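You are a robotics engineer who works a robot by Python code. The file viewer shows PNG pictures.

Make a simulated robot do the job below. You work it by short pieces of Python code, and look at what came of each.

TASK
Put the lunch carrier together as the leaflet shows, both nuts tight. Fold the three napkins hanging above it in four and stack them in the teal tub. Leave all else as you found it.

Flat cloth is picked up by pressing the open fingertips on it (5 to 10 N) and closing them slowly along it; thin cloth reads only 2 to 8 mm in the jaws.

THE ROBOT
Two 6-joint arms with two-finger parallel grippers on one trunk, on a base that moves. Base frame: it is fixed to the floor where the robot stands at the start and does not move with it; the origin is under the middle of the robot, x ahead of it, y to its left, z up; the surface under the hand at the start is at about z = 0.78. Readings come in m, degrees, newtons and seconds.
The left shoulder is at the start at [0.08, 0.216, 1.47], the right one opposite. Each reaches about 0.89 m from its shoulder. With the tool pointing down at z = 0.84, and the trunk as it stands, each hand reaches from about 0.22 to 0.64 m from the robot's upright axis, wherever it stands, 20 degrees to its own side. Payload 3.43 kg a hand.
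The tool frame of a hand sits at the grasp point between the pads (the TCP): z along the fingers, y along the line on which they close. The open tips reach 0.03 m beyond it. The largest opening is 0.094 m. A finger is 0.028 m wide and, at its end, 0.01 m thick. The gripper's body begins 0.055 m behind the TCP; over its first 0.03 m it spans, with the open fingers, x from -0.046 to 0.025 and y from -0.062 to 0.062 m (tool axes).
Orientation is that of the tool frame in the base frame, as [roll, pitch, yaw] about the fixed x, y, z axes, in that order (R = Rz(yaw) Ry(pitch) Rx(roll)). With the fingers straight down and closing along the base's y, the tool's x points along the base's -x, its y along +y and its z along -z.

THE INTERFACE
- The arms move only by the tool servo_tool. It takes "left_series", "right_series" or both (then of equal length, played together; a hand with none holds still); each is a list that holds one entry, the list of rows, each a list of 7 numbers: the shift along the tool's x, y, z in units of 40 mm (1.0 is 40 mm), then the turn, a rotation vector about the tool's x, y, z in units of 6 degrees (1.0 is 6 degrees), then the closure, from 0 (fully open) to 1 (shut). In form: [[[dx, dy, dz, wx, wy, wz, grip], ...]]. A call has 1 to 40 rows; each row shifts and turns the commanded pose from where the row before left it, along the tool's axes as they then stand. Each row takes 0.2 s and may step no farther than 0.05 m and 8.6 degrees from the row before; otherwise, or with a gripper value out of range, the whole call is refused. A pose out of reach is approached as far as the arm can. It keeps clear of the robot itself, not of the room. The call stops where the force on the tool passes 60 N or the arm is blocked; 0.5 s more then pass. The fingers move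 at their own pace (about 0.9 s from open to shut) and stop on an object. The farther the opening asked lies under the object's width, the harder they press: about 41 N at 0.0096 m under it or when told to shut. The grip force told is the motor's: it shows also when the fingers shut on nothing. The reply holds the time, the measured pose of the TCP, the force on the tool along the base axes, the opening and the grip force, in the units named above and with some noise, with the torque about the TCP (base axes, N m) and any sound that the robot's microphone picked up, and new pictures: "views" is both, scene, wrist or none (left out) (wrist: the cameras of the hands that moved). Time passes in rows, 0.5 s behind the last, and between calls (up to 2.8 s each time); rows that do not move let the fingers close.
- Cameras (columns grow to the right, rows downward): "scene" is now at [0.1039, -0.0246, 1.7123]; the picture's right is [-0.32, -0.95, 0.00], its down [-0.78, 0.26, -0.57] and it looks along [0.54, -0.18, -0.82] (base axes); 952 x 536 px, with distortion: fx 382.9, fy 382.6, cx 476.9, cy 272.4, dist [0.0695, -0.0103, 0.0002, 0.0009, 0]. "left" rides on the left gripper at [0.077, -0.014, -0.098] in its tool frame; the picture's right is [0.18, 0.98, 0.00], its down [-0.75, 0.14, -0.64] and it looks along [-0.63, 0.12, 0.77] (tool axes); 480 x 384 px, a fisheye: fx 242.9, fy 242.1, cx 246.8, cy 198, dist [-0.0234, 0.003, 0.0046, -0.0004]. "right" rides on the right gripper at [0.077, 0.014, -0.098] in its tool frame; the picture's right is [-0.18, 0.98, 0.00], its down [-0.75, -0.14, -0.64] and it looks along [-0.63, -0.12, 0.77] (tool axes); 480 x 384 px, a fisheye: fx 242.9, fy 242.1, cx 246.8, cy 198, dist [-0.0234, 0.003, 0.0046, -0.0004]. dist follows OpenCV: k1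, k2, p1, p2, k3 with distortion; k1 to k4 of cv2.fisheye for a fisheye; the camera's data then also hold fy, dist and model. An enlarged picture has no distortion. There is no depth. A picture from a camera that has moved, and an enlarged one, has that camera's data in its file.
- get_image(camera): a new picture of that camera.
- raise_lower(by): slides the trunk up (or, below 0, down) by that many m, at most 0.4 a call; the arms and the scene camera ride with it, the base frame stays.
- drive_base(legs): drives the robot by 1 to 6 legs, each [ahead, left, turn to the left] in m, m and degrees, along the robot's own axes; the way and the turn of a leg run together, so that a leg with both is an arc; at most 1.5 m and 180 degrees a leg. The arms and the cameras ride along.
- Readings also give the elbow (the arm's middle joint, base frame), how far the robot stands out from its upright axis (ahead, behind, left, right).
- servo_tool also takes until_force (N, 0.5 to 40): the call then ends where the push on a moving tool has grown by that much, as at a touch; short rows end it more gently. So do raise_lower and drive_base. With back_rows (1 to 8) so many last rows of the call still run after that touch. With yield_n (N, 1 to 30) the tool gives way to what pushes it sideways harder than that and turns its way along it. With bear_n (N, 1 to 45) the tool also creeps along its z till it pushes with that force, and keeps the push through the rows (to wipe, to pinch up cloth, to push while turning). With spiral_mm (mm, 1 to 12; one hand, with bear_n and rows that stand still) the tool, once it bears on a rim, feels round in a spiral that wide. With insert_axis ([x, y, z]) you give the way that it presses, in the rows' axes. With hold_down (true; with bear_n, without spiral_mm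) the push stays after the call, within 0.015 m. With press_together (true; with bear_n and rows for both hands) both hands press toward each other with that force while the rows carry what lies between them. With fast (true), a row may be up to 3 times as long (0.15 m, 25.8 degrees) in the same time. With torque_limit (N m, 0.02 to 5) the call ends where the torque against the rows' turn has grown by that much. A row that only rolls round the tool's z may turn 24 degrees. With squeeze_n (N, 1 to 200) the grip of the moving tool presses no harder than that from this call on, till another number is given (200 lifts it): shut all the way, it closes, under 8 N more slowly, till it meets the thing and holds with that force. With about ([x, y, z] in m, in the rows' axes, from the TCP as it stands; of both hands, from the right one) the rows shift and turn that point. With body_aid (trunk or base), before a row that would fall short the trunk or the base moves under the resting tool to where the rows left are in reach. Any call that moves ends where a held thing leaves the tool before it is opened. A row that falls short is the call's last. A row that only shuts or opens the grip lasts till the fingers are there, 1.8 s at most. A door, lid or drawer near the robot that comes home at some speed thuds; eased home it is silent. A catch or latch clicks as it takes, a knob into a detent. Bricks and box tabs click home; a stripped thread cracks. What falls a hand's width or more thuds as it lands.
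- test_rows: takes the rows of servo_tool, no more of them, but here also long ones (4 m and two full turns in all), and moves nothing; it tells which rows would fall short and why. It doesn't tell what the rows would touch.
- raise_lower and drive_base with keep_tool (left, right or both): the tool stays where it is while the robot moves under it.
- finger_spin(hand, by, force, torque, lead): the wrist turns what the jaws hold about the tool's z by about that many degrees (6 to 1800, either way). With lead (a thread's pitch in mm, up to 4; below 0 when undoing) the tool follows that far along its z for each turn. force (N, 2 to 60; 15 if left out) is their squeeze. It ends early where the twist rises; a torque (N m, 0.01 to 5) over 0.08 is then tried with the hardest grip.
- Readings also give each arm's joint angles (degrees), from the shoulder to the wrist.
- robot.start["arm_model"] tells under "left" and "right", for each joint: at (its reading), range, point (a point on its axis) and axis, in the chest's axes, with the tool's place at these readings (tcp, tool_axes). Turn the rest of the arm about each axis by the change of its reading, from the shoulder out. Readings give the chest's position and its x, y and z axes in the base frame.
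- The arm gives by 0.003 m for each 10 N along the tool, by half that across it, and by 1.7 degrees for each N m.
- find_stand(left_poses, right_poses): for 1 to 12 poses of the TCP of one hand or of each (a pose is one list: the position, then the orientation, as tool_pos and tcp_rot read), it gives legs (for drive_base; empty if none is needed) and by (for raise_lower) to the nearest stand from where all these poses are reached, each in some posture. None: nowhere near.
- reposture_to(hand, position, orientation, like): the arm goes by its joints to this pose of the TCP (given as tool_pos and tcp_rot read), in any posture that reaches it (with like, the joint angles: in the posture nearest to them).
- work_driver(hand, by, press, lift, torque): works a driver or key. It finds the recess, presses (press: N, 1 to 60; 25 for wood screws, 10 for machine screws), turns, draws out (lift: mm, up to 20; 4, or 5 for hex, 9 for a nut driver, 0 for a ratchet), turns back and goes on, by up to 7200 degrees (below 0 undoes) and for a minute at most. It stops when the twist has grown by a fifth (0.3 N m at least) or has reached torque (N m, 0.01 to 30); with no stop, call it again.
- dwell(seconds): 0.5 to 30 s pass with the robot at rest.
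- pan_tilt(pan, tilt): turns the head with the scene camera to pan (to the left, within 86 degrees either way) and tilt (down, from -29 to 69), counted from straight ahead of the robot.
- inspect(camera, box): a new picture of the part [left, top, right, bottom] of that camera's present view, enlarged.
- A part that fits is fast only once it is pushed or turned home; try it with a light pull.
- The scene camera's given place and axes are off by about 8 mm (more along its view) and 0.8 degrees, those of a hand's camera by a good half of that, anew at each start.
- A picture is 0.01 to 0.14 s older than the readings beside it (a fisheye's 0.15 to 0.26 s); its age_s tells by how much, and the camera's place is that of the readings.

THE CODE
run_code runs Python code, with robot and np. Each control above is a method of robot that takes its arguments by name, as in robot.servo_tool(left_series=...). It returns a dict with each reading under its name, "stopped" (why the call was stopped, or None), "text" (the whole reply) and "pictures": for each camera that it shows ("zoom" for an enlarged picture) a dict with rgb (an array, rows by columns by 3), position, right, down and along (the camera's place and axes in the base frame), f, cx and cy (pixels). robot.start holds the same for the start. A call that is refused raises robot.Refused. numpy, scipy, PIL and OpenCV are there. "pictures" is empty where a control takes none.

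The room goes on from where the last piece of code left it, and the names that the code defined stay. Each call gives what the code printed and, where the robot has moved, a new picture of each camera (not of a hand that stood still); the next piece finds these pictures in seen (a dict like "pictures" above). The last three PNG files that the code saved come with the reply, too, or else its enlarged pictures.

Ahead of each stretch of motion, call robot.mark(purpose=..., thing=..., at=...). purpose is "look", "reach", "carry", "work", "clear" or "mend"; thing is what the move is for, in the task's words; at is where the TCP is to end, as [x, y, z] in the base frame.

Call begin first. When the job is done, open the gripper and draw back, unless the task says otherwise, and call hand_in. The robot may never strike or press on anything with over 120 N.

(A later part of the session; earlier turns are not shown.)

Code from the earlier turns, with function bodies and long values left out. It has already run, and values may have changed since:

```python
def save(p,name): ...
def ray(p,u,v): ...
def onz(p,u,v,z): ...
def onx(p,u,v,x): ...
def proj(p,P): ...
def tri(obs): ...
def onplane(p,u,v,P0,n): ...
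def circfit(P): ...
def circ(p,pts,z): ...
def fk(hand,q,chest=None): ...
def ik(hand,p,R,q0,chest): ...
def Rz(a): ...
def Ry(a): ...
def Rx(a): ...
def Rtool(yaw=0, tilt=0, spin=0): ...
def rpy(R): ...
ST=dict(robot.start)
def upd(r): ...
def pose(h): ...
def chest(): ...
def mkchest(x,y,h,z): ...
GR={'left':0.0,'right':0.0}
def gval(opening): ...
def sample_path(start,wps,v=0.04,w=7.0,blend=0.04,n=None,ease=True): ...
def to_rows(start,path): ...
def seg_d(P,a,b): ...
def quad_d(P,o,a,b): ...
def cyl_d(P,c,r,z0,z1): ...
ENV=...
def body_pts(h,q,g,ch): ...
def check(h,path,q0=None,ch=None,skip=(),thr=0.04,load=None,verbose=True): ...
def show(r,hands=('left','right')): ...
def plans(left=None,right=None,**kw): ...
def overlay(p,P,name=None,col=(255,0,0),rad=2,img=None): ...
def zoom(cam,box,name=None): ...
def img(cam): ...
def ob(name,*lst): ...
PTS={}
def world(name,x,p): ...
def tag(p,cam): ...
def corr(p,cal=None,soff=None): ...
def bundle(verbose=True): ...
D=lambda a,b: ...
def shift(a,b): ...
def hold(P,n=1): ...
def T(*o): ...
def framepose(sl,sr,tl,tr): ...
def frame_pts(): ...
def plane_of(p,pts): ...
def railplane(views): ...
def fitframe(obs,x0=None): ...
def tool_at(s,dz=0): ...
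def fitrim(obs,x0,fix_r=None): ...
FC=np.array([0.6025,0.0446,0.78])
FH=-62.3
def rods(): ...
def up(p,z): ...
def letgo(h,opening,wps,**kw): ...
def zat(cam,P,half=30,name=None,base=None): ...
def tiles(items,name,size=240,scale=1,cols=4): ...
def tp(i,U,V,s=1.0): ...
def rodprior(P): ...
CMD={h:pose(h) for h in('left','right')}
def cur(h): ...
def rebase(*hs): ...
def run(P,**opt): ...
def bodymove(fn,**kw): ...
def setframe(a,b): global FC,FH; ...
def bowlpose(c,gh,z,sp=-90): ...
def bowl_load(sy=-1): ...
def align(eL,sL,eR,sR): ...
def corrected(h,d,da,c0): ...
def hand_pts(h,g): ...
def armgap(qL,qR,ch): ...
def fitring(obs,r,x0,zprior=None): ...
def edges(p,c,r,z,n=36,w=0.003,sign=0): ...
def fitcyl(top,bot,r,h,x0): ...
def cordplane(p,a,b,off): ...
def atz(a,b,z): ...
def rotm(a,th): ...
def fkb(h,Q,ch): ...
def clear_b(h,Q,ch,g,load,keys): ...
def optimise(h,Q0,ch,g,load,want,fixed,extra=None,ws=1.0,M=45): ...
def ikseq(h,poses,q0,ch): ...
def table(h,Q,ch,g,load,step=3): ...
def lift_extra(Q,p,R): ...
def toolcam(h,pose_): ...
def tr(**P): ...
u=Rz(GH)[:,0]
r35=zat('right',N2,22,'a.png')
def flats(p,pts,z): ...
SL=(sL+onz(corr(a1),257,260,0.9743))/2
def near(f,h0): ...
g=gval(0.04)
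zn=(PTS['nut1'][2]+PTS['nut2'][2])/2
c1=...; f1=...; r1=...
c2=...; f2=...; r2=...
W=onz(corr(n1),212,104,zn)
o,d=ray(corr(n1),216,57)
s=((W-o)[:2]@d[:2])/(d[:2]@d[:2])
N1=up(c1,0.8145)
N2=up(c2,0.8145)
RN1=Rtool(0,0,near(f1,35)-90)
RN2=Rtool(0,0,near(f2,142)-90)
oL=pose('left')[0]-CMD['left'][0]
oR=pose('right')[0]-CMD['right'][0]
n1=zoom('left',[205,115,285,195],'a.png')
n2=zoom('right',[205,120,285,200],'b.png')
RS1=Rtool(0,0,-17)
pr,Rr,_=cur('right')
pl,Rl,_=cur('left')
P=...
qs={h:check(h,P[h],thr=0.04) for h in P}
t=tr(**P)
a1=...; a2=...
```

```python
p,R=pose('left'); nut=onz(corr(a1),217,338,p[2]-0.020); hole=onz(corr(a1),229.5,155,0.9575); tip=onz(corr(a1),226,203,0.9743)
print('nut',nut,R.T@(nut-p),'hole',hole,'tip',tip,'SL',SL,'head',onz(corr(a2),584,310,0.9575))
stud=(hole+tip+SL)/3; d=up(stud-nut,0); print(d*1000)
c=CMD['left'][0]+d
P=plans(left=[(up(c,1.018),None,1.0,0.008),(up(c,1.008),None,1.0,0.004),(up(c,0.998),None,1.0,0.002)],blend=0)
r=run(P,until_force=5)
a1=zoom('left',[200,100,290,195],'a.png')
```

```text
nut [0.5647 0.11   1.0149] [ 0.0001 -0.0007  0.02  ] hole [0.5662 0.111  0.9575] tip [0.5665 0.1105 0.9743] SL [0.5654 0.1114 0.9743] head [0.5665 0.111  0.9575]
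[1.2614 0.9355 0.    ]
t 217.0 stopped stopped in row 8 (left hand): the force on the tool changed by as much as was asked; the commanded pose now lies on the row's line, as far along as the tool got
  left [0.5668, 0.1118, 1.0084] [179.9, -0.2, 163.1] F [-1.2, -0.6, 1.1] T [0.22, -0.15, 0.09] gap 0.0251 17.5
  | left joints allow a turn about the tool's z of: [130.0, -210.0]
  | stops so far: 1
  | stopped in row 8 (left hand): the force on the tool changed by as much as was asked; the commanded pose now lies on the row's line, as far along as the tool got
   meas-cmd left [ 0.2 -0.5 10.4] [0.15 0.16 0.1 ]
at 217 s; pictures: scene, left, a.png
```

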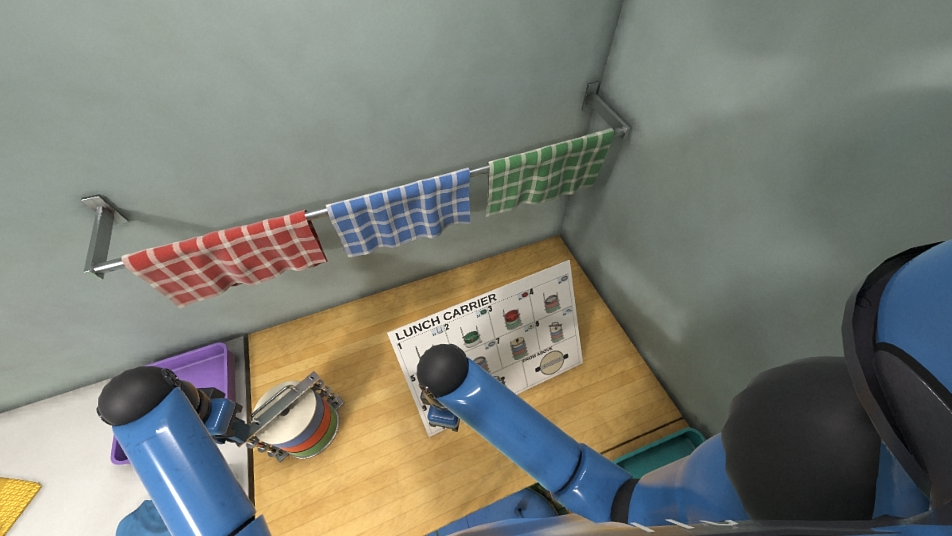

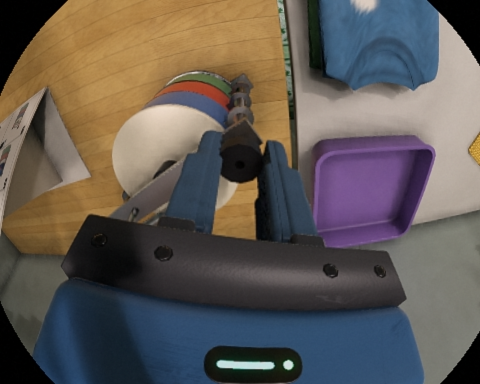

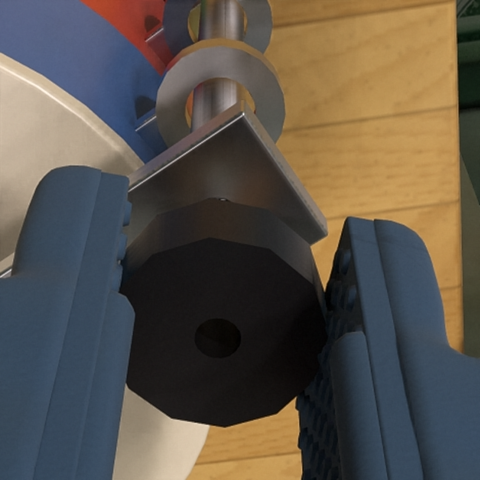

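```python
robot.mark(purpose='work',thing='first nut',at=up(SL,0.992).tolist())
rows=[[0,0,0,0,0,-3.75,1.0]]*6+[[0,0,0,0,0,0,1.0]]+[[0,0,0,0,0,3.75,1.0]]*11
r=upd(robot.servo_tool(left_series=[rows],bear_n=4)); show(r,('left',)); rebase('left'); print(ST['left_joint angles'])
a1=zoom('left',[200,100,290,195],'a.png'); a2=zat('scene',up(SL,0.98),22,'b.png')
```

```text
t 221.9 stopped None
  left [0.5664, 0.1118, 0.9956] [-179.8, 0.1, 50.5] F [-0.5, -1.6, -1.1] T [0.29, 0.02, 0.04] gap 0.0249 17.2
  | left joints allow a turn about the tool's z of: [20.0, -320.0]
  | stops so far: 1
[20.9, 1.0, 0.0, 106.1, -0.1, -107.2, -150.3]
at 222 s; pictures: scene, left, a.png, b.png
```

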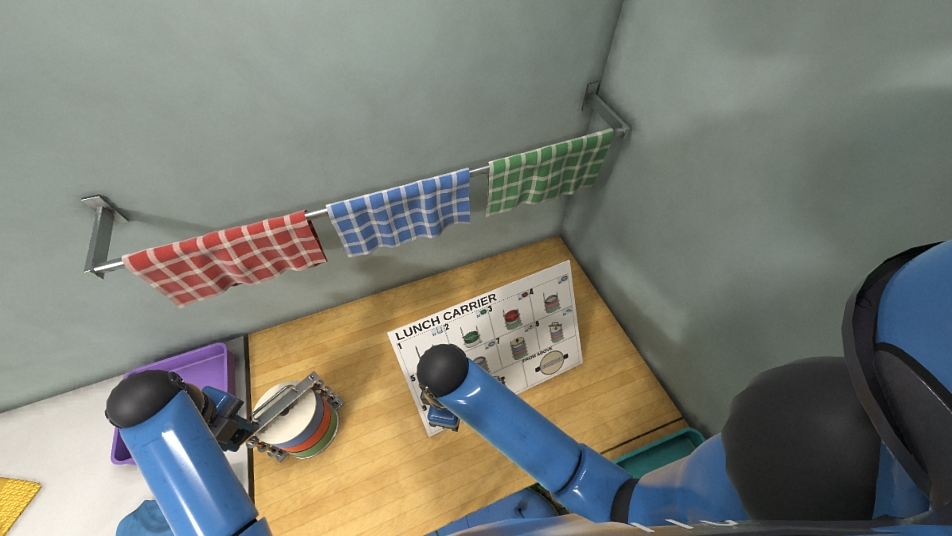

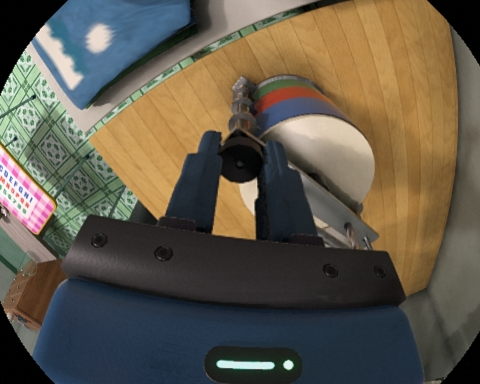

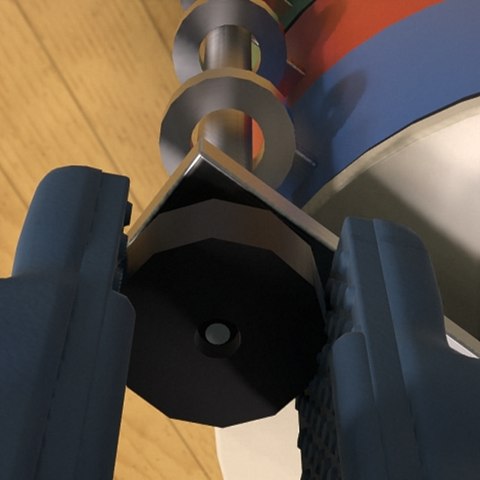

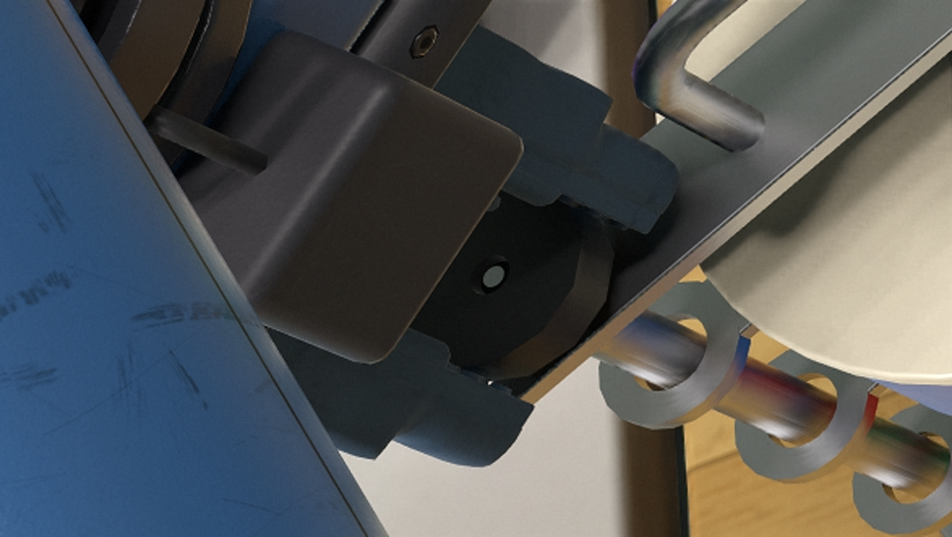

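```python
rows=[[0,0,-0.02,0,0,0,1.0]]*3+[[0,0,0,0,0,0,1.0]]*2
r=upd(robot.servo_tool(left_series=[rows],until_force=5)); show(r,('left',))
a1=zoom('left',[200,100,290,195],'a.png')
```

```text
t 223.3 stopped stopped in row 4 (left hand): the force on the tool changed by as much as was asked; the commanded pose now lies on the row's line, as far along as the tool got
  left [0.5664, 0.1119, 0.9956] [-179.9, 0.2, 50.7] F [-1.2, -1.6, -1.7] T [0.19, -0.02, 0.05] gap 0.0249 17.6
  | left joints allow a turn about the tool's z of: [20.0, -320.0]
  | stops so far: 1
  | stopped in row 4 (left hand): the force on the tool changed by as much as was asked; the commanded pose now lies on the row's line, as far along as the tool got
at 223 s; pictures: scene, a.png
```

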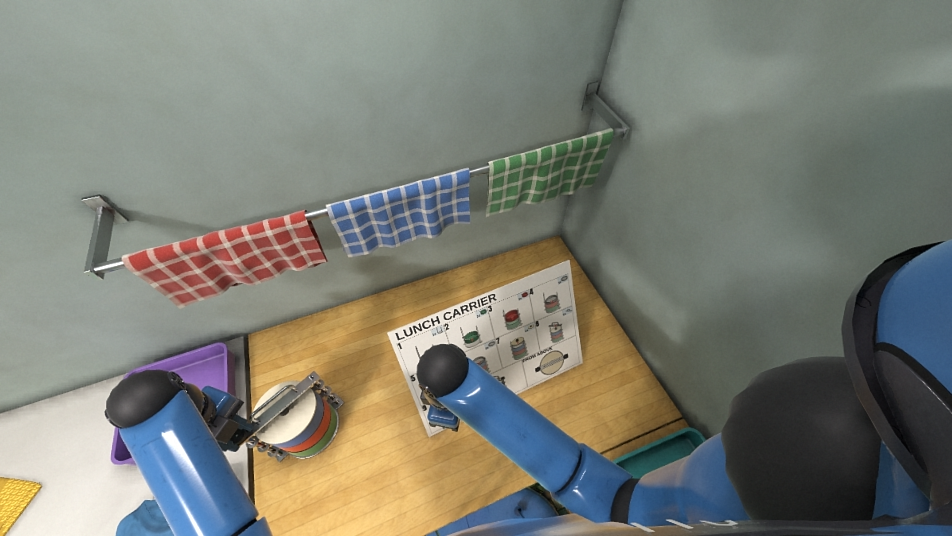

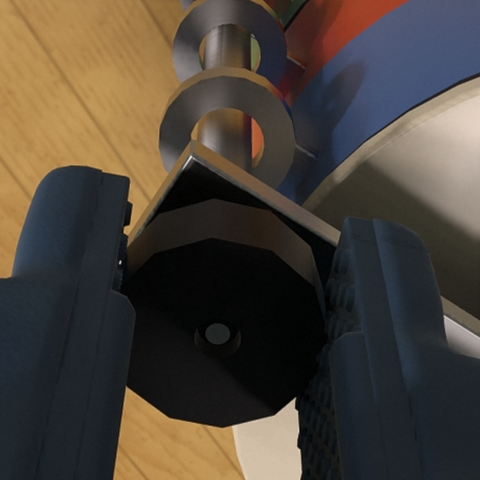

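```python
r=upd(robot.finger_spin(hand='left',by=720,force=15,lead=0.8)); show(r,('left',)); print(ST['left_joint angles'])
a1=zoom('left',[190,90,300,205],'a.png'); s38=zoom('scene',[225,355,355,470],'b.png')
```

```text
t 259.7 stopped the grip shut on nothing
  left [0.5673, 0.1161, 0.9914] [179.8, -1.1, -168.0] F [-0.8, -2.1, 0.1] T [0.32, -0.13, 0.14] gap 0.0 8.3
  | stops so far: 1
  | fingers rolled: 180.0
  | strokes: 2
  | stopped: the grip shut on nothing
[21.3, 1.8, 0.0, 104.4, -0.4, -107.3, -9.4]
at 260 s; pictures: scene, left, a.png, b.png
```

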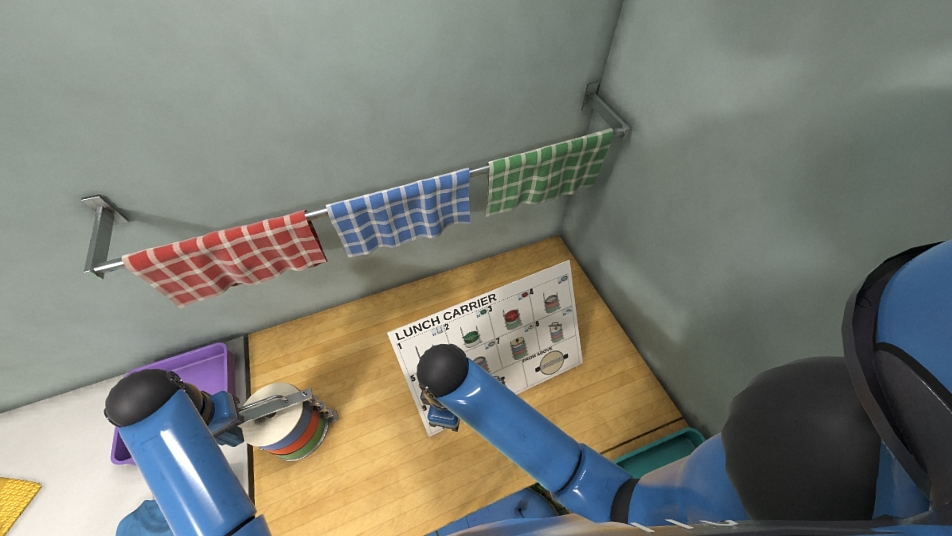

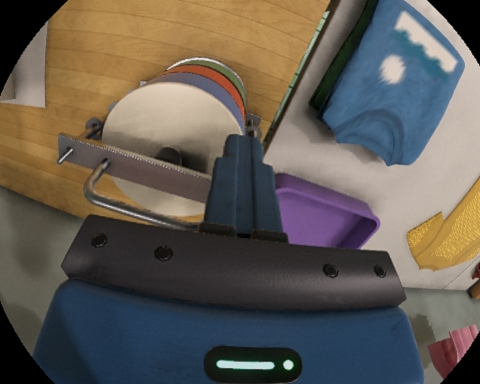

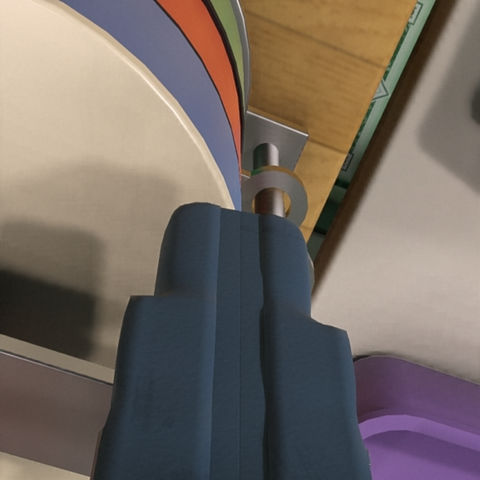

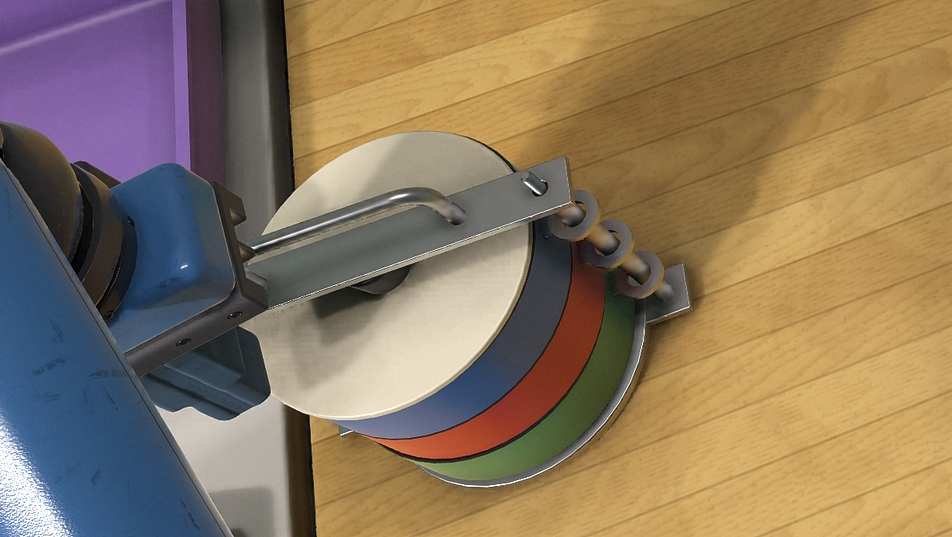

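```python
print(r['text'])
r=upd(robot.dwell(seconds=0.5)); show(r); rebase(); GR['left']=1.0
s39=zoom('scene',[235,375,345,465],'a.png'); l39=zoom('left',[50,50,290,240],'b.png'); l39b=zoom('left',[50,105,150,205],'c.png')
```

```text
t: 259.7
left_tool_pos: [0.5673, 0.1161, 0.9914]
left_tcp_rot: [179.8, -1.1, -168.0]
left_wrist_force: [-0.8, -2.1, 0.1]
left_mean force: [-0.64, -2.08, 0.17]
left_torque: [0.32, -0.13, 0.14]
left_finger_gap: 0.0
left_finger_force: 8.3
left_joint angles: [21.3, 1.8, 0.0, 104.4, -0.4, -107.3, -9.4]
left_elbow: [0.277, 0.002, 1.144]
right_tool_pos: [0.4701, -0.2704, 0.9895]
right_tcp_rot: [-179.9, -0.2, -120.3]
right_wrist_force: [0.1, -0.9, 0.8]
right_mean force: [0.14, -0.91, 0.85]
right_torque: [0.1, 0.05, 0.08]
right_finger_gap: 0.026
right_finger_force: 17.9
right_joint angles: [-36.8, -8.8, 0.0, 115.1, -0.2, -106.5, -23.1]
right_elbow: [0.217, -0.458, 1.141]
trunk travel left (down, up): [-0.836, 0.004]
robot x, y, heading: [0.1498, -0.2331, -0.2]
stands out: [0.47, 0.39, 0.4, 0.38]
chest position: [0.1527, -0.2311, 1.5045]
chest axes: [[1.0, -0.001, -0.0001], [0.001, 1.0, 0.0], [0.0001, 0.0, 1.0]]
head pan, tilt: [-18.4, 55.5]
stops so far: 1
fingers rolled: 180.0
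strokes: 2
stopped: the grip shut on nothing
t 260.2 stopped None
  left [0.5673, 0.1161, 0.9914] [179.8, -1.1, -168.0] F [-0.7, -2.0, 0.2] T [0.3, -0.12, 0.15] gap 0.0 8.3
  right [0.4701, -0.2704, 0.9895] [-179.9, -0.2, -120.3] F [0.1, -0.9, 0.9] T [0.09, 0.04, 0.08] gap 0.026 18.0
  | stops so far: 1
at 260 s; pictures: scene, a.png, b.png, c.png
```

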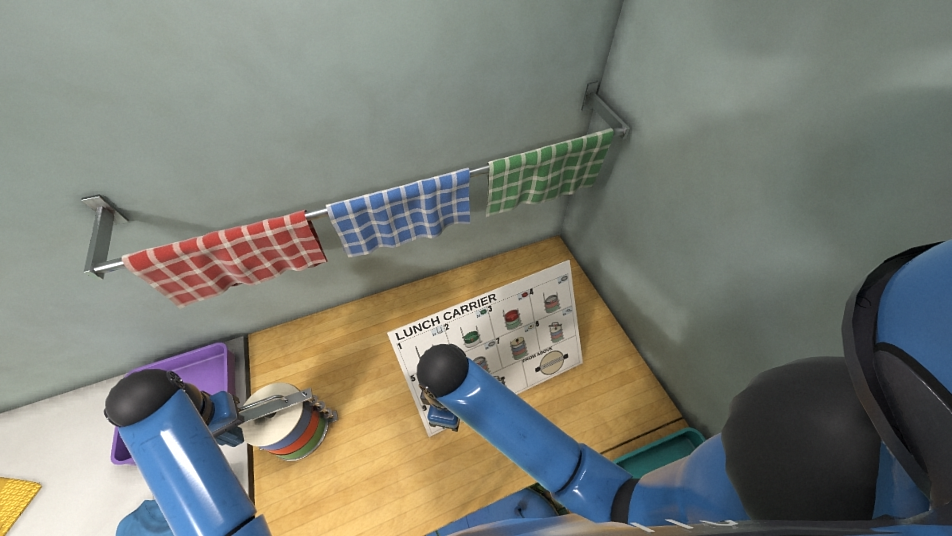

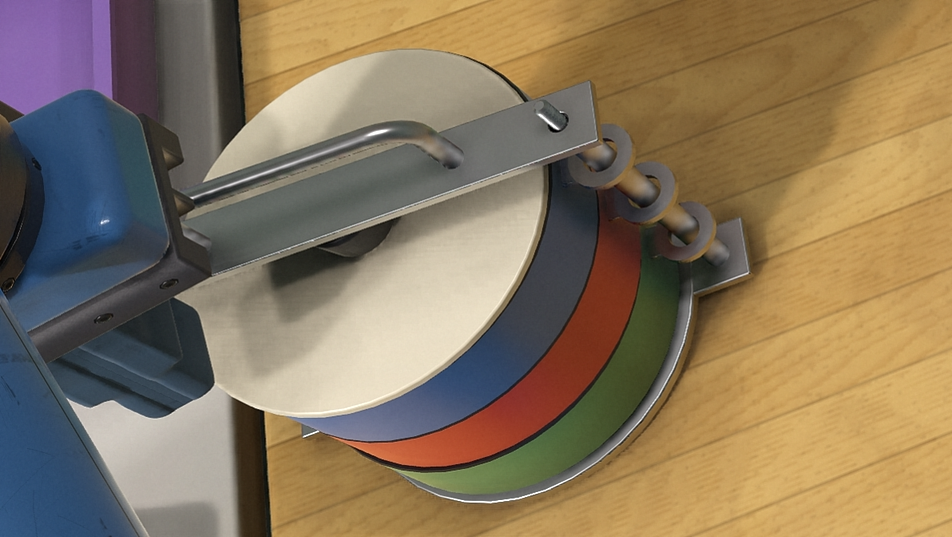

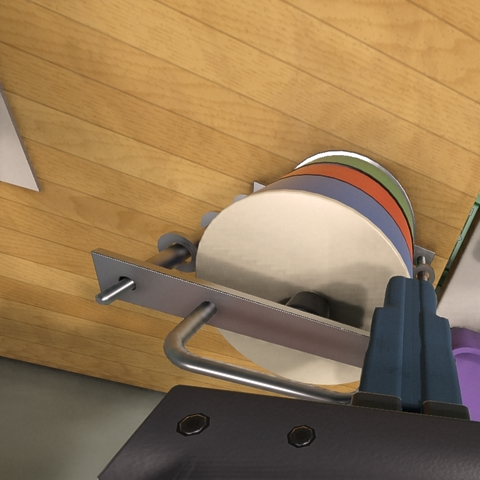

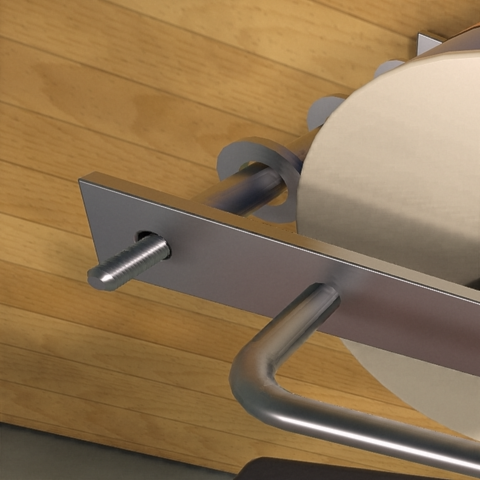

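```python
tR=T((s39,541,106),(l39b,97,279)); print('tipR',tR); hR=T((s39,555,119),(l39b,153,246)); print('holeR',hR); lg=T((s39,451,157),(l39b,323,297)); print('leg',lg)
print('footR',onz(corr(s39),718,257,0.787),'footL',onz(corr(a1),266,152,0.787),'legL',onz(corr(s39),203,243,0.9575))
lidc=fitring([(s39,[(410,49),(300,80),(220,153),(548,200),(500,310),(420,377),(320,411),(240,398),(490,69)]),(l39,[(196,255),(290,189),(230,205),(370,222),(340,384),(250,360)])],0.0604,[0.59,0.04,0.93])
print('green base',circ(corr(s39),[(490,494),(570,472),(640,405),(678,330),(430,484)],0.787))
print('blue/red seam',circ(corr(s39),[(380,442),(480,409),(560,330),(597,235)],0.8815),'red/green seam',circ(corr(s39),[(430,470),(520,442),(600,368),(640,280)],0.836))
print('blue rim arc',[np.round(np.hypot(*(onz(corr(s39),u_,v_,0.9265)[:2]-lidc[:2])),4) for u_,v_ in[(500,73),(524,94),(551,190),(530,265),(470,345)]])
```

```text
tipR (array([ 0.6056, -0.0049,  0.9748]), 0.8)
holeR (array([ 0.6057, -0.0043,  0.9602]), 1.3)
leg (array([0.6045, 0.0295, 0.9605]), 0.9)
footR [ 0.6061 -0.0036  0.787 ] footL [0.6019 0.1428 0.787 ] legL [0.6051 0.1096 0.9575]
ring [0.6046 0.0697 0.9328] tilt [ 0.5831 -1.3435] res [-0.   1.1  0.6  0.2 -0.1 -1.3 -1.  -0.4 -0.2 -0.   1.4  0.   1.6 -1.1
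 -0.1]
green base (array([0.6051, 0.0713]), np.float64(0.06023202092664224), np.float64(0.0007653807327068288))
blue/red seam (array([0.6077, 0.0715]), np.float64(0.061596183956413364), np.float64(0.00016634766008026547)) red/green seam (array([0.6098, 0.0731]), np.float64(0.06412551086136668), np.float64(0.00018250789258919542))
blue rim arc [np.float64(0.0611), np.float64(0.061), np.float64(0.0594), np.float64(0.0584), np.float64(0.0578)]
at 260 s; pictures: none, as the robot has not moved
```

```python
setframe(np.array([0.603,0.1435,0]),tR[0]); print(FC,FH); u=Rz(FH+90)[:,0]; rl,rr=rods()
p,R=pose('left'); g=gval(0.036); RA=Rtool(0,0,FH+45)
robot.mark(purpose='mend',thing='first nut',at=up(rl,0.995).tolist())
P=plans(left=[(up(p+[-0.003,0.003,0],1.03),R,1.0,0.02),(up(rl,1.036),RA,g,0.02)],blend=0.008); check('left',P['left'],thr=0.03); t=tr(**P); print(t)
if t.startswith('every'):
    r=run(hold(P,2)); a1=zoom('left',[200,85,290,185],'a.png'); s40=zoom('scene',[225,365,345,465],'b.png')
```

```text
[0.6043 0.0693 0.78  ] -88.98645585314424
left n 11 ikerr 0.0mm 0.0deg @4 jump 7 qend [23, 9, 0, 103, 0, -113, -67] {'rods': (0.025, 'hand', 5), 'bar': (0.012, 'hand', 7)}
every row is in reach
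t 263.3 stopped None
  left [0.6028, 0.1423, 1.0362] [179.9, 0.0, 136.1] F [1.4, -0.2, -0.2] T [0.03, 0.18, 0.17] gap 0.037 0.0
  | left joints allow a turn about the tool's z of: [100.0, -240.0]
  | stops so far: 1
   meas-cmd left [-0.2 -1.   0.2] [ 0.07 -0.07  0.09]
at 263 s; pictures: scene, left, a.png, b.png
```

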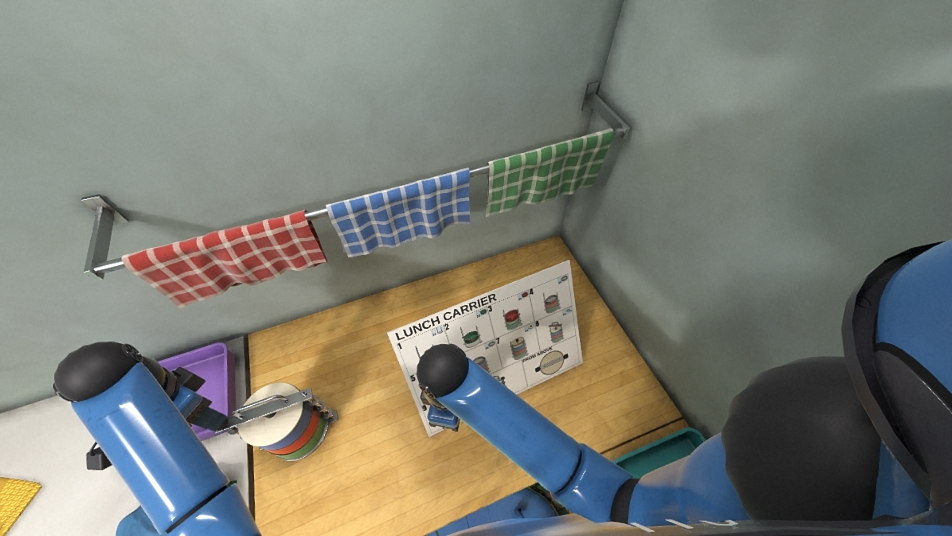

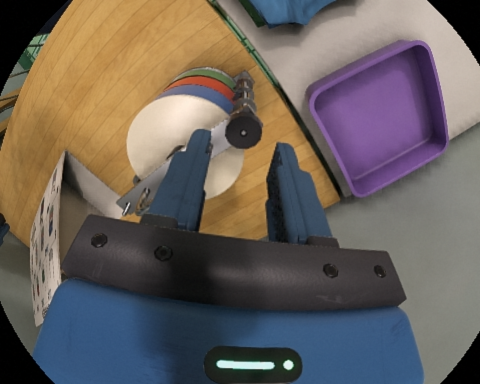

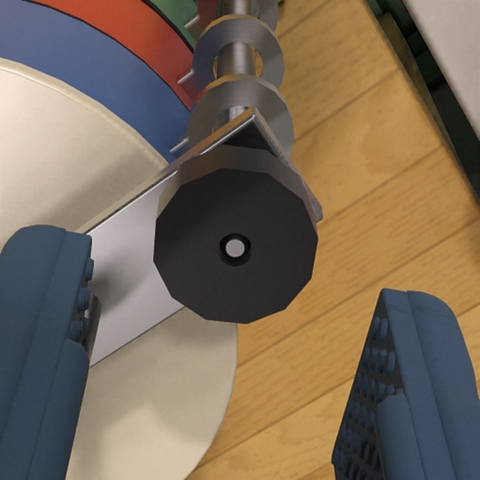

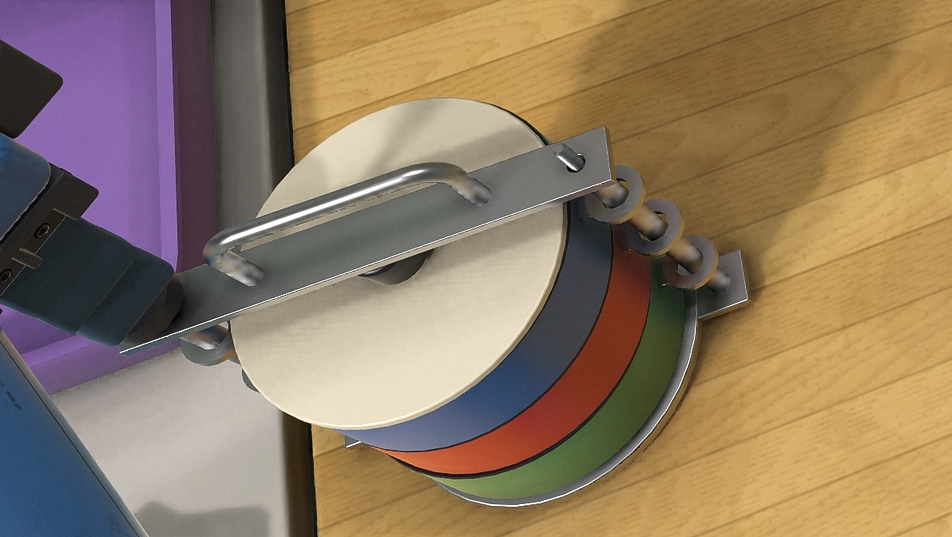

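```python
print(CMD); print(GR)
print(ST.keys())
print(ST.get('text'))
s0=img('scene'); save(s0['rgb'],'s0.png') if False else None
```

```text
{'left': (array([0.603 , 0.1433, 1.036 ]), array([[-0.7195,  0.6945, -0.    ],
       [ 0.6945,  0.7195, -0.    ],
       [ 0.    , -0.    , -1.    ]])), 'right': (array([ 0.4701, -0.2704,  0.9895]), array([[-0.5045, -0.8634, -0.0003],
       [-0.8634,  0.5045, -0.0039],
       [ 0.0035, -0.0017, -1.    ]]))}
{'left': 0.6170212765957447, 'right': 1.0}
dict_keys(['stopped', 'text', 't', 'left_tool_pos', 'left_tcp_rot', 'left_wrist_force', 'left_torque', 'left_finger_gap', 'left_finger_force', 'left_joint angles', 'left_elbow', 'right_tool_pos', 'right_tcp_rot', 'right_wrist_force', 'right_torque', 'right_finger_gap', 'right_finger_force', 'right_joint angles', 'right_elbow', 'trunk travel left (down, up)', 'robot x, y, heading', 'stands out', 'chest position', 'chest axes', 'head pan, tilt', 'pictures', 'arm_model', "left joints allow a turn about the tool's z of", 'left_mean force', 'right_mean force', 'stopped in row 17 (left hand)', 'stopped in row 15 (left hand)', "right joints allow a turn about the tool's z of", 'stopped in row 12 (right hand)', 'stopped in row 14 (left hand)', 'stops so far', 'stopped in leg 1', 'stopped in row 12 (left hand)', 'stopped in row 17 (right hand)', 'stopped in row 9 (right hand)', 'stopped in row 11 (left hand)', 'stopped in row 8 (left hand)', 'stopped in row 4 (left hand)', 'fingers rolled', 'strokes'])
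t: 0.0
left_tool_pos: [0.4581, -0.0522, 0.9998]
left_tcp_rot: [180.0, 0.0, 179.9]
left_wrist_force: [0.0, 0.0, 0.0]
left_torque: [0.0, 0.0, 0.0]
left_finger_gap: 0.0939
left_finger_force: 0.1
left_joint angles: [-35.3, 18.6, 0.0, 90.1, 0.0, -108.7, 35.3]
left_elbow: [0.203, 0.129, 1.138]
right_tool_pos: [0.3393, -0.3115, 0.9998]
right_tcp_rot: [-180.0, 0.1, 180.0]
right_wrist_force: [0.0, 0.0, 0.0]
right_torque: [0.0, 0.0, 0.0]
right_finger_gap: 0.0939
right_finger_force: 0.0
right_joint angles: [20.3, -10.3, 0.0, 124.8, 0.0, -114.5, -20.3]
right_elbow: [0.054, -0.206, 1.107]
trunk travel left (down, up): [-0.801, 0.039]
robot x, y, heading: [0.0013, -0.0015, -0.0]
stands out: [0.51, 0.33, 0.31, 0.37]
chest position: [0.0002, -0.0001, 1.4698]
chest axes: [[1.0, 0.0, -0.0002], [0.0, 1.0, 0.0001], [0.0002, -0.0001, 1.0]]
head pan, tilt: [-18.4, 55.5]
at 263 s; pictures: none, as the robot has not moved
```

```python
from PIL import Image
s0=img('scene'); l0=img('left'); r0=img('right')
Image.fromarray(s0['rgb']).resize((1428,804)).save('s0.png')
Image.fromarray(l0['rgb']).resize((960,768)).save('l0.png')
Image.fromarray(r0['rgb']).resize((960,768)).save('r0.png')
for k in ['left_joint angles','right_joint angles','left_tool_pos','right_tool_pos','chest position','robot x, y, heading',"left joints allow a turn about the tool's z of","right joints allow a turn about the tool's z of"]:
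    print(k,ST.get(k))
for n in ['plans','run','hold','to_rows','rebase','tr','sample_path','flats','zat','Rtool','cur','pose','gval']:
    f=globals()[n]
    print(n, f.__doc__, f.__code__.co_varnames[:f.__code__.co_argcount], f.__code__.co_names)
print(robot.start['arm_model'])
```

```text
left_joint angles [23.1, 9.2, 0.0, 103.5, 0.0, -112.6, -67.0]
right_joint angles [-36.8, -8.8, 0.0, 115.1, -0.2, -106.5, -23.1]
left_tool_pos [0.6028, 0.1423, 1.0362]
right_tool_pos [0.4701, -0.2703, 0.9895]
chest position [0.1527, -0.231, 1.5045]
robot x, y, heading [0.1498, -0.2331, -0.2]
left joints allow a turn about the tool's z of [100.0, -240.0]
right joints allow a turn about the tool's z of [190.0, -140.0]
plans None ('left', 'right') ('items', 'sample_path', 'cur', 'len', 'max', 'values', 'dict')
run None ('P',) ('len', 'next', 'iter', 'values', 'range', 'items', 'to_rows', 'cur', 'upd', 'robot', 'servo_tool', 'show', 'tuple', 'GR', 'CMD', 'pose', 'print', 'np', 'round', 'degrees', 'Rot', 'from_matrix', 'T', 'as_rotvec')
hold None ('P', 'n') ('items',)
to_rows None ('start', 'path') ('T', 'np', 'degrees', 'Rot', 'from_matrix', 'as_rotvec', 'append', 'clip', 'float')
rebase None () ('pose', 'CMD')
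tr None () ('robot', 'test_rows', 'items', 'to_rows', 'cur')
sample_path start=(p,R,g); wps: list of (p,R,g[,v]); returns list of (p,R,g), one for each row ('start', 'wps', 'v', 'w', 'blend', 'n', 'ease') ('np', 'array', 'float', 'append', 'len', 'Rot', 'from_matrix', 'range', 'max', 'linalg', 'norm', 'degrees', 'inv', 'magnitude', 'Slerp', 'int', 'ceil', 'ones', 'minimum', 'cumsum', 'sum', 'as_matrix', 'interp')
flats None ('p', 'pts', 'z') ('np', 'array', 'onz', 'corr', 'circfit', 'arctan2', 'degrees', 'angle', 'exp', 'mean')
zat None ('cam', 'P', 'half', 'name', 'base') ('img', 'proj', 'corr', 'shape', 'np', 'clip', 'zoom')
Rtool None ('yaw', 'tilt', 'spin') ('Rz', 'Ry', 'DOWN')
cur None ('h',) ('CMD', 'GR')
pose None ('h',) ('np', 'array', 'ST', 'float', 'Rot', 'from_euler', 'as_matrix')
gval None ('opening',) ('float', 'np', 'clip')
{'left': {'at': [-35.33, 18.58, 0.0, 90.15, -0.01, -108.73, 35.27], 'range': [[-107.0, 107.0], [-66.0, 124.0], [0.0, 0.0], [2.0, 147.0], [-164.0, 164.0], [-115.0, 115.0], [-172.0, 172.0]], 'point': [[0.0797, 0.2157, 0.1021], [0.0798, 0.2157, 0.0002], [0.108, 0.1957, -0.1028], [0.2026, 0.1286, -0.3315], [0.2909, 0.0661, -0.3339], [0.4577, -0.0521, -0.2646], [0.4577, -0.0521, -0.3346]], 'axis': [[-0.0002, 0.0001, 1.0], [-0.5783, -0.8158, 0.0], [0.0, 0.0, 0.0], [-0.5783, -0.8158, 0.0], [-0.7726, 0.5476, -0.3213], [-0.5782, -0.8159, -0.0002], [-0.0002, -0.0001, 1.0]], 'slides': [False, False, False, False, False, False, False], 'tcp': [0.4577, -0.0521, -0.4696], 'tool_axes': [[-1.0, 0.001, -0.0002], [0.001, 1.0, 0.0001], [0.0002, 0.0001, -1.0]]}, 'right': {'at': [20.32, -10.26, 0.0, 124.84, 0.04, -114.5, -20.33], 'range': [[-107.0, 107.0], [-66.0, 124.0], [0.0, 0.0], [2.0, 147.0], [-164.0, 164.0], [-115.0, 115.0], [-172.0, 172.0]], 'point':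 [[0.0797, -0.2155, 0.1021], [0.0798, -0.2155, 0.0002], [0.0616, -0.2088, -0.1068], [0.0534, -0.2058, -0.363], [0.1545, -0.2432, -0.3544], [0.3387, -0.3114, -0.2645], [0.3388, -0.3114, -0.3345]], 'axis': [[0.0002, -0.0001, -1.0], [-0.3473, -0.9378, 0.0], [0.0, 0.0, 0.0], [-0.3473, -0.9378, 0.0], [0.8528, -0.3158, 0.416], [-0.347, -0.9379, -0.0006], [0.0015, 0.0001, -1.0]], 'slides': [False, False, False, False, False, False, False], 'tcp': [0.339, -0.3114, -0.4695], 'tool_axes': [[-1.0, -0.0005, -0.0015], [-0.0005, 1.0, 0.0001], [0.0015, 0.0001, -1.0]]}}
at 263 s; pictures: s0.png, l0.png, r0.png
```

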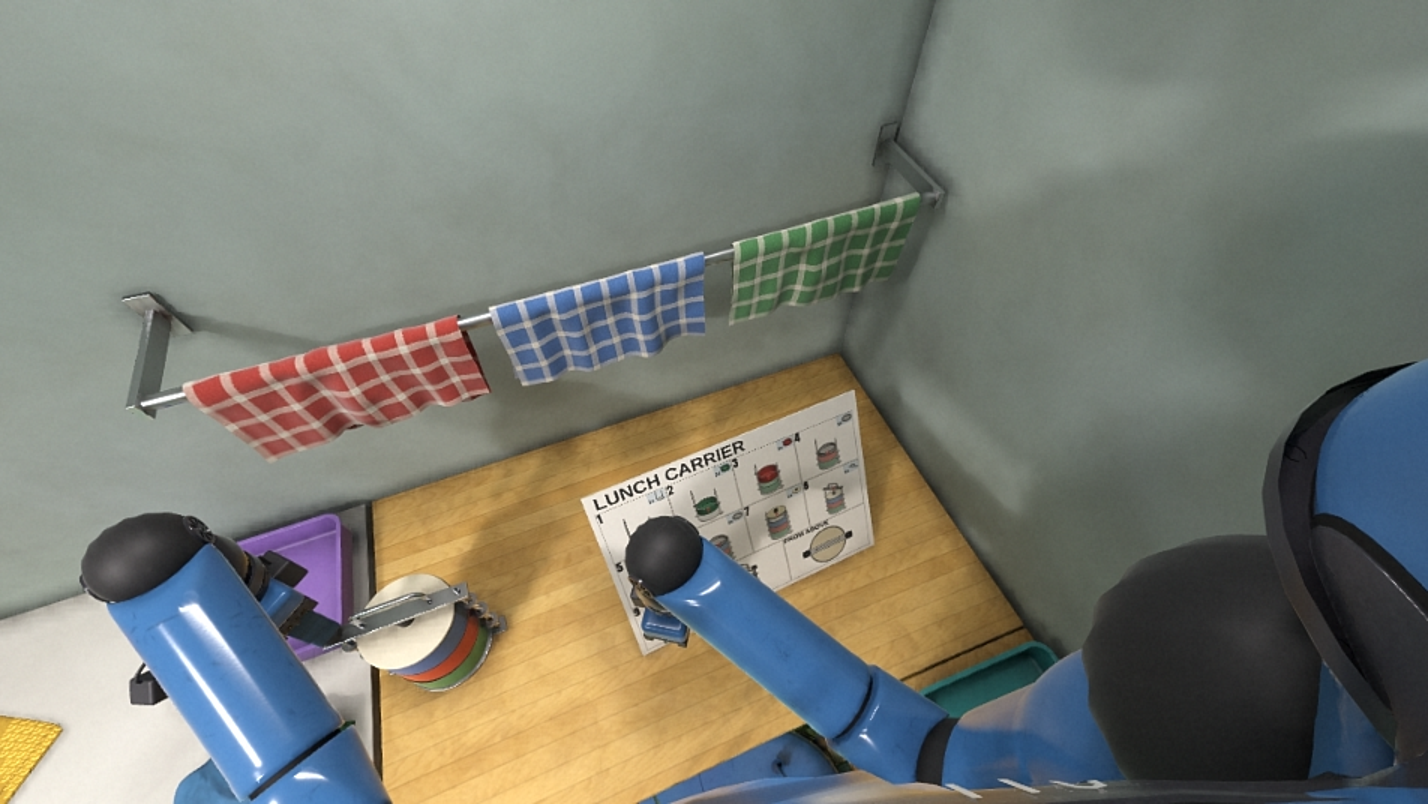

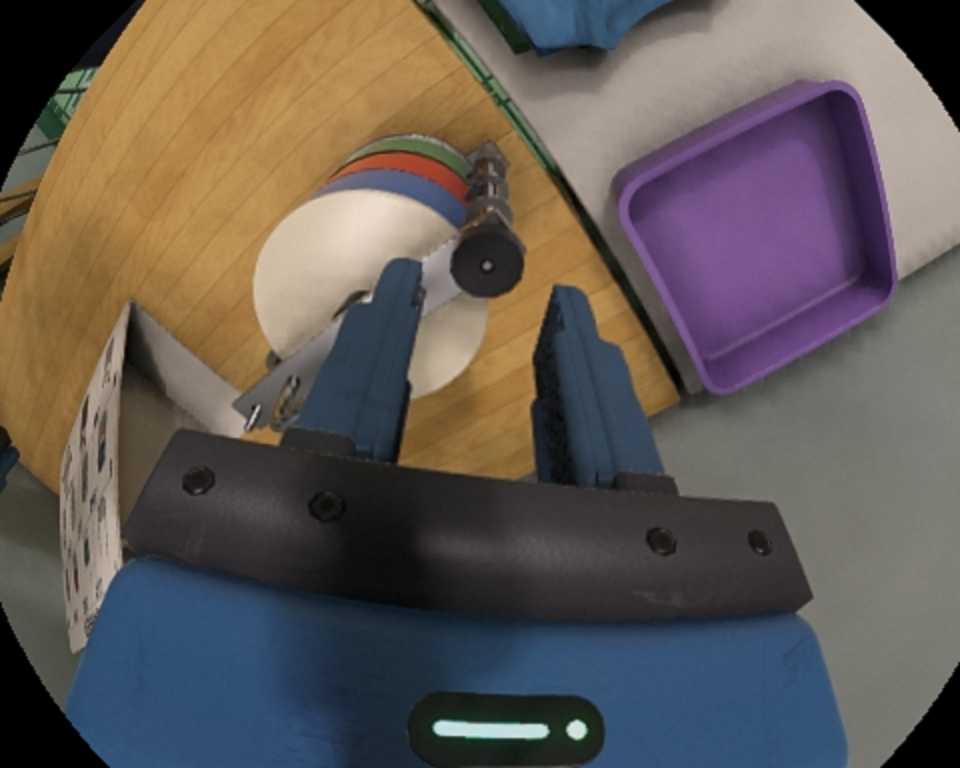

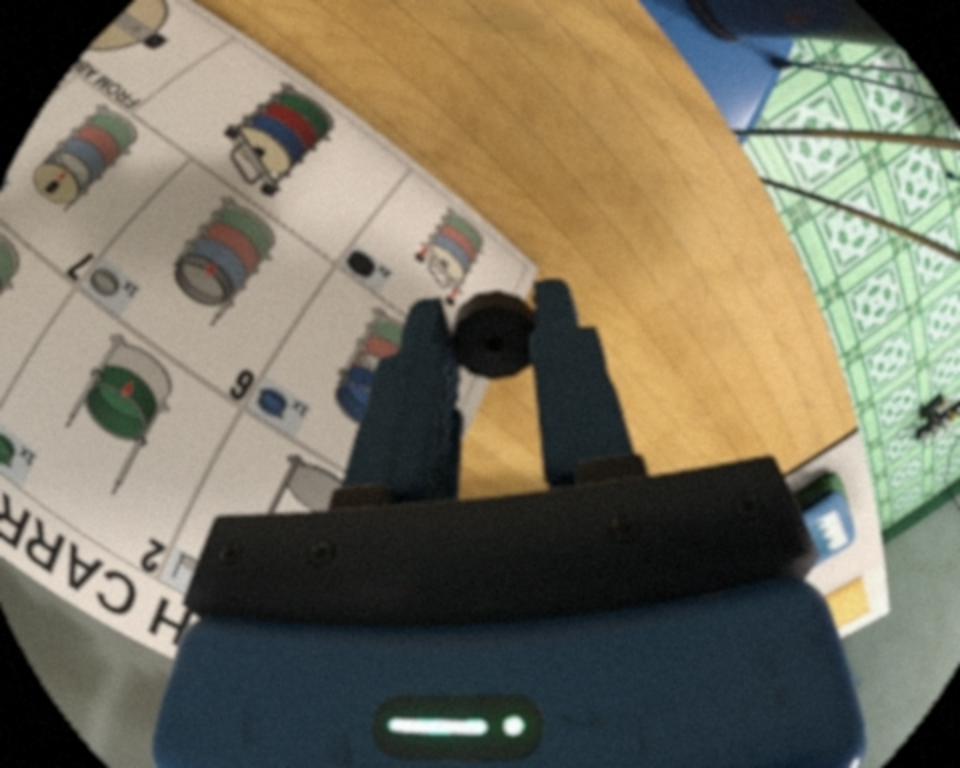

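```python
pts=[(196,176),(237,168),(279,175),(308,201),(318,236),(311,279),(285,309),(246,323),(203,319),(170,296),(154,260),(156,225)]
print(onz(corr(a1),235,248,0.9743))
print(flats(a1,pts,0.975))
print(FC,FH,rods())
z1=zat('left',[0.603,0.1435,0.972],half=26,name='z1.png')
z2=zat('scene',[0.6043,0.0693,0.95],half=70,name='z2.png')
```

```text
[0.6026 0.1442 0.9743]
(array([0.6026, 0.1444]), np.float64(0.013612266581178346), np.float64(17.7735032724529))
[0.6043 0.0693 0.78  ] -88.98645585314424 (array([0.603 , 0.1433, 0.78  ]), array([ 0.6056, -0.0047,  0.78  ]))
at 263 s; pictures: z1.png, z2.png
```

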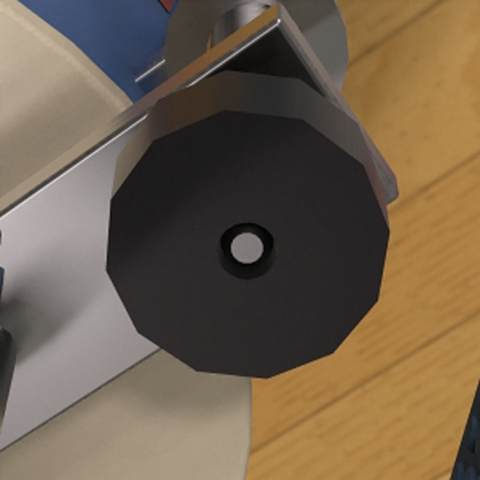

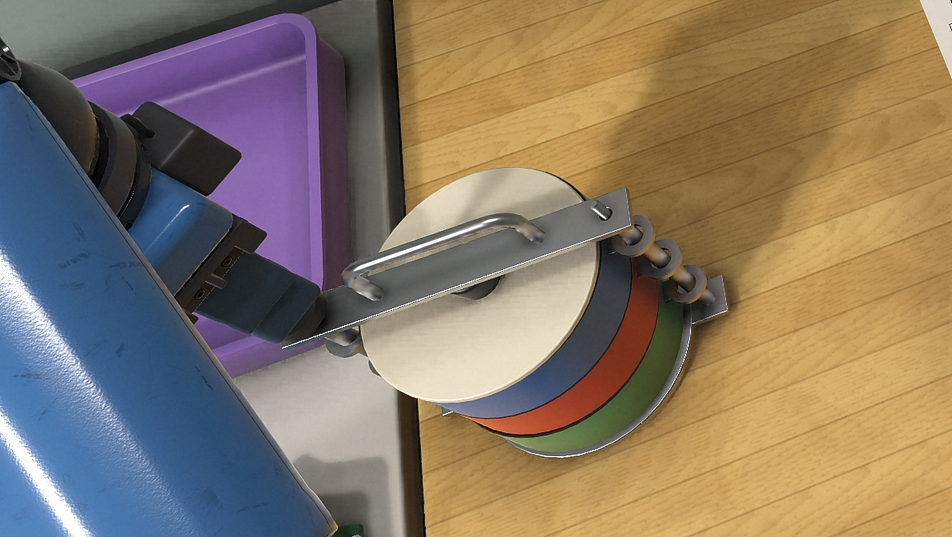

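```python
Pv=np.array([onz(corr(a1),u,v,0.975) for u,v in pts])
c=Pv[:,:2].mean(0); ang=np.degrees(np.arctan2(Pv[:,1]-c[1],Pv[:,0]-c[0]))
print(c,np.round(ang%30,1))
# closing axis heading for spin s
for s in (-44,-89,90):
    R=Rtool(0,0,s); print(s,np.degrees(np.arctan2(R[1,1],R[0,1])),np.degrees(np.arctan2(R[1,0],R[0,0])))
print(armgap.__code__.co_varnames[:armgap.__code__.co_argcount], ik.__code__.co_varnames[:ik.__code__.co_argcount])
LN=np.array([0.6026,0.1443]); RN=np.array([0.6057,-0.0045])
gO=gval(0.036)
for sl,sr in [(-89,91),(-44,136),(-134,46),(-44,46),(-134,136),(-89,136),(-89,46),(-44,91),(-134,91)]:
    P=plans(left=[(np.r_[LN,0.9956],Rtool(0,0,sl),gO)],right=[(np.r_[RN,1.034],Rtool(0,0,91),1.0),(np.r_[RN,0.9956],Rtool(0,0,sr),1.0)])
    r=tr(**P)
    print(sl,sr,len(P['left']),r if isinstance(r,str) else r['text'])
```

```text
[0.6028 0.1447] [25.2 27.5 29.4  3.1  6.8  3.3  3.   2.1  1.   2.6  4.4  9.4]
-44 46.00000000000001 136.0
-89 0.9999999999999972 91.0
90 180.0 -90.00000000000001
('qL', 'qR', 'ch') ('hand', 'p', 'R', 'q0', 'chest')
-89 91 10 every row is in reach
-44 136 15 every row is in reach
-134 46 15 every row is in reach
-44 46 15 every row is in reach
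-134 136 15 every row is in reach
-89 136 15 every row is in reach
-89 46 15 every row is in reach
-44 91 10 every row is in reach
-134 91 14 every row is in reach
at 263 s; pictures: scene
```

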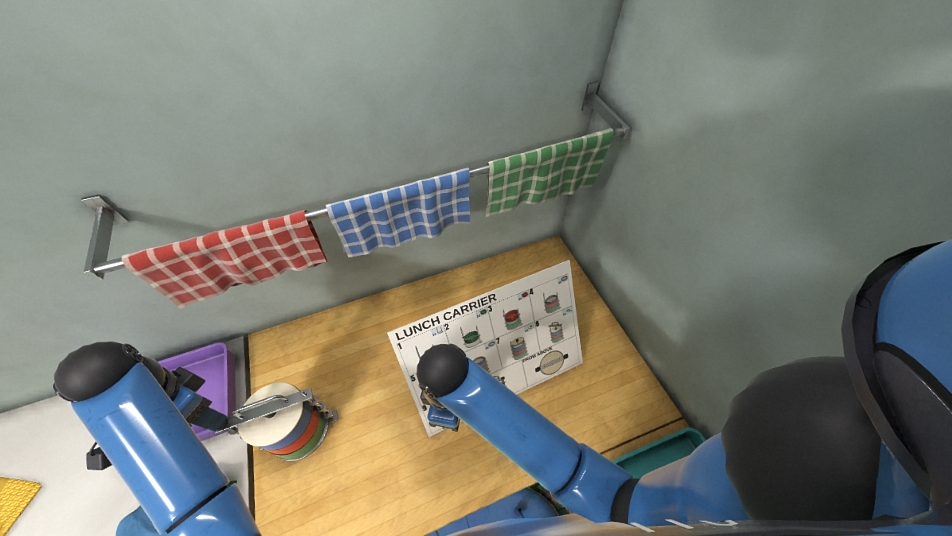

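```python
gO=gval(0.036)
P=plans(left=[(np.r_[LN+[0.0002,0.001],1.02],Rtool(0,0,-43),gO,0.008),(np.r_[LN+[0.0002,0.001],0.9935],Rtool(0,0,-43),gO,0.008)],
        right=[(np.array([0.545,-0.10,1.04]),Rtool(0,0,112),1.0),(np.r_[RN,1.030],Rtool(0,0,135),1.0,0.025)],blend=0.05)
P=hold(P,2)
print(len(P['left']))
print(check('right',P['right'],thr=0.02,skip=('rods','bar')))
print(tr(**P))
```

```text
16
right n 16 ikerr 0.0mm 0.0deg @12 jump 8 qend [-50, 40, 0, 55, 0, -94, -85] {}
[array([ -37.7691,   -7.0909,    0.    ,  114.0384,   -0.1602, -107.0612,
        -25.2678]), array([ -39.69  ,   -3.7112,    0.    ,  111.7707,   -0.1429, -108.1528,
        -29.8144]), array([ -41.3827,   -0.2973,    0.    ,  109.237 ,   -0.1242, -109.0126,
        -34.5874]), array([ -42.8829,    3.1442,    0.    ,  106.4369,   -0.1041, -109.6341,
        -39.5515]), array([ -44.2198,    6.6114,    0.    ,  103.3673,   -0.0823, -110.0125,
        -44.6777]), array([ -45.4173,   10.107 ,    0.    ,  100.0205,   -0.0589, -110.1435,
        -49.9422]), array([ -46.4816,   13.6368,    0.    ,   96.3382,   -0.0341, -109.9745,
        -55.339 ]), array([ -47.3575,   17.2049,    0.    ,   92.038 ,   -0.008 , -109.2279,
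        -60.9238]), array([ -48.0541,   20.7936,    0.    ,   87.1036,    0.0076, -107.8746,
        -65.9462]), array([ -48.5978,   24.432 ,    0.    ,   81.5145,    0.0074, -105.9238,
        -70.0811]), array([ -49.0165,   28.2638,    0.    ,   75.0633,    0.0072, -103.3043,
        -74.3409]), array([ -49.3787,   32.3951,    0.    ,   67.7797,    0.0069, -100.1519,
        -78.6575]), array([-49.7117,  36.9862,   0.    ,  59.426 ,   0.0067, -96.3893,
       -83.0031]), array([-49.8684,  39.5463,   0.    ,  54.6543,   0.0066, -94.1777,
       -85.1858]), array([-49.8684,  39.5463,   0.    ,  54.6543,   0.0066, -94.1777,
       -85.1858]), array([-49.8684,  39.5463,   0.    ,  54.6543,   0.0066, -94.1777,
       -85.1858])]
every row is in reach
at 263 s; pictures: scene
```

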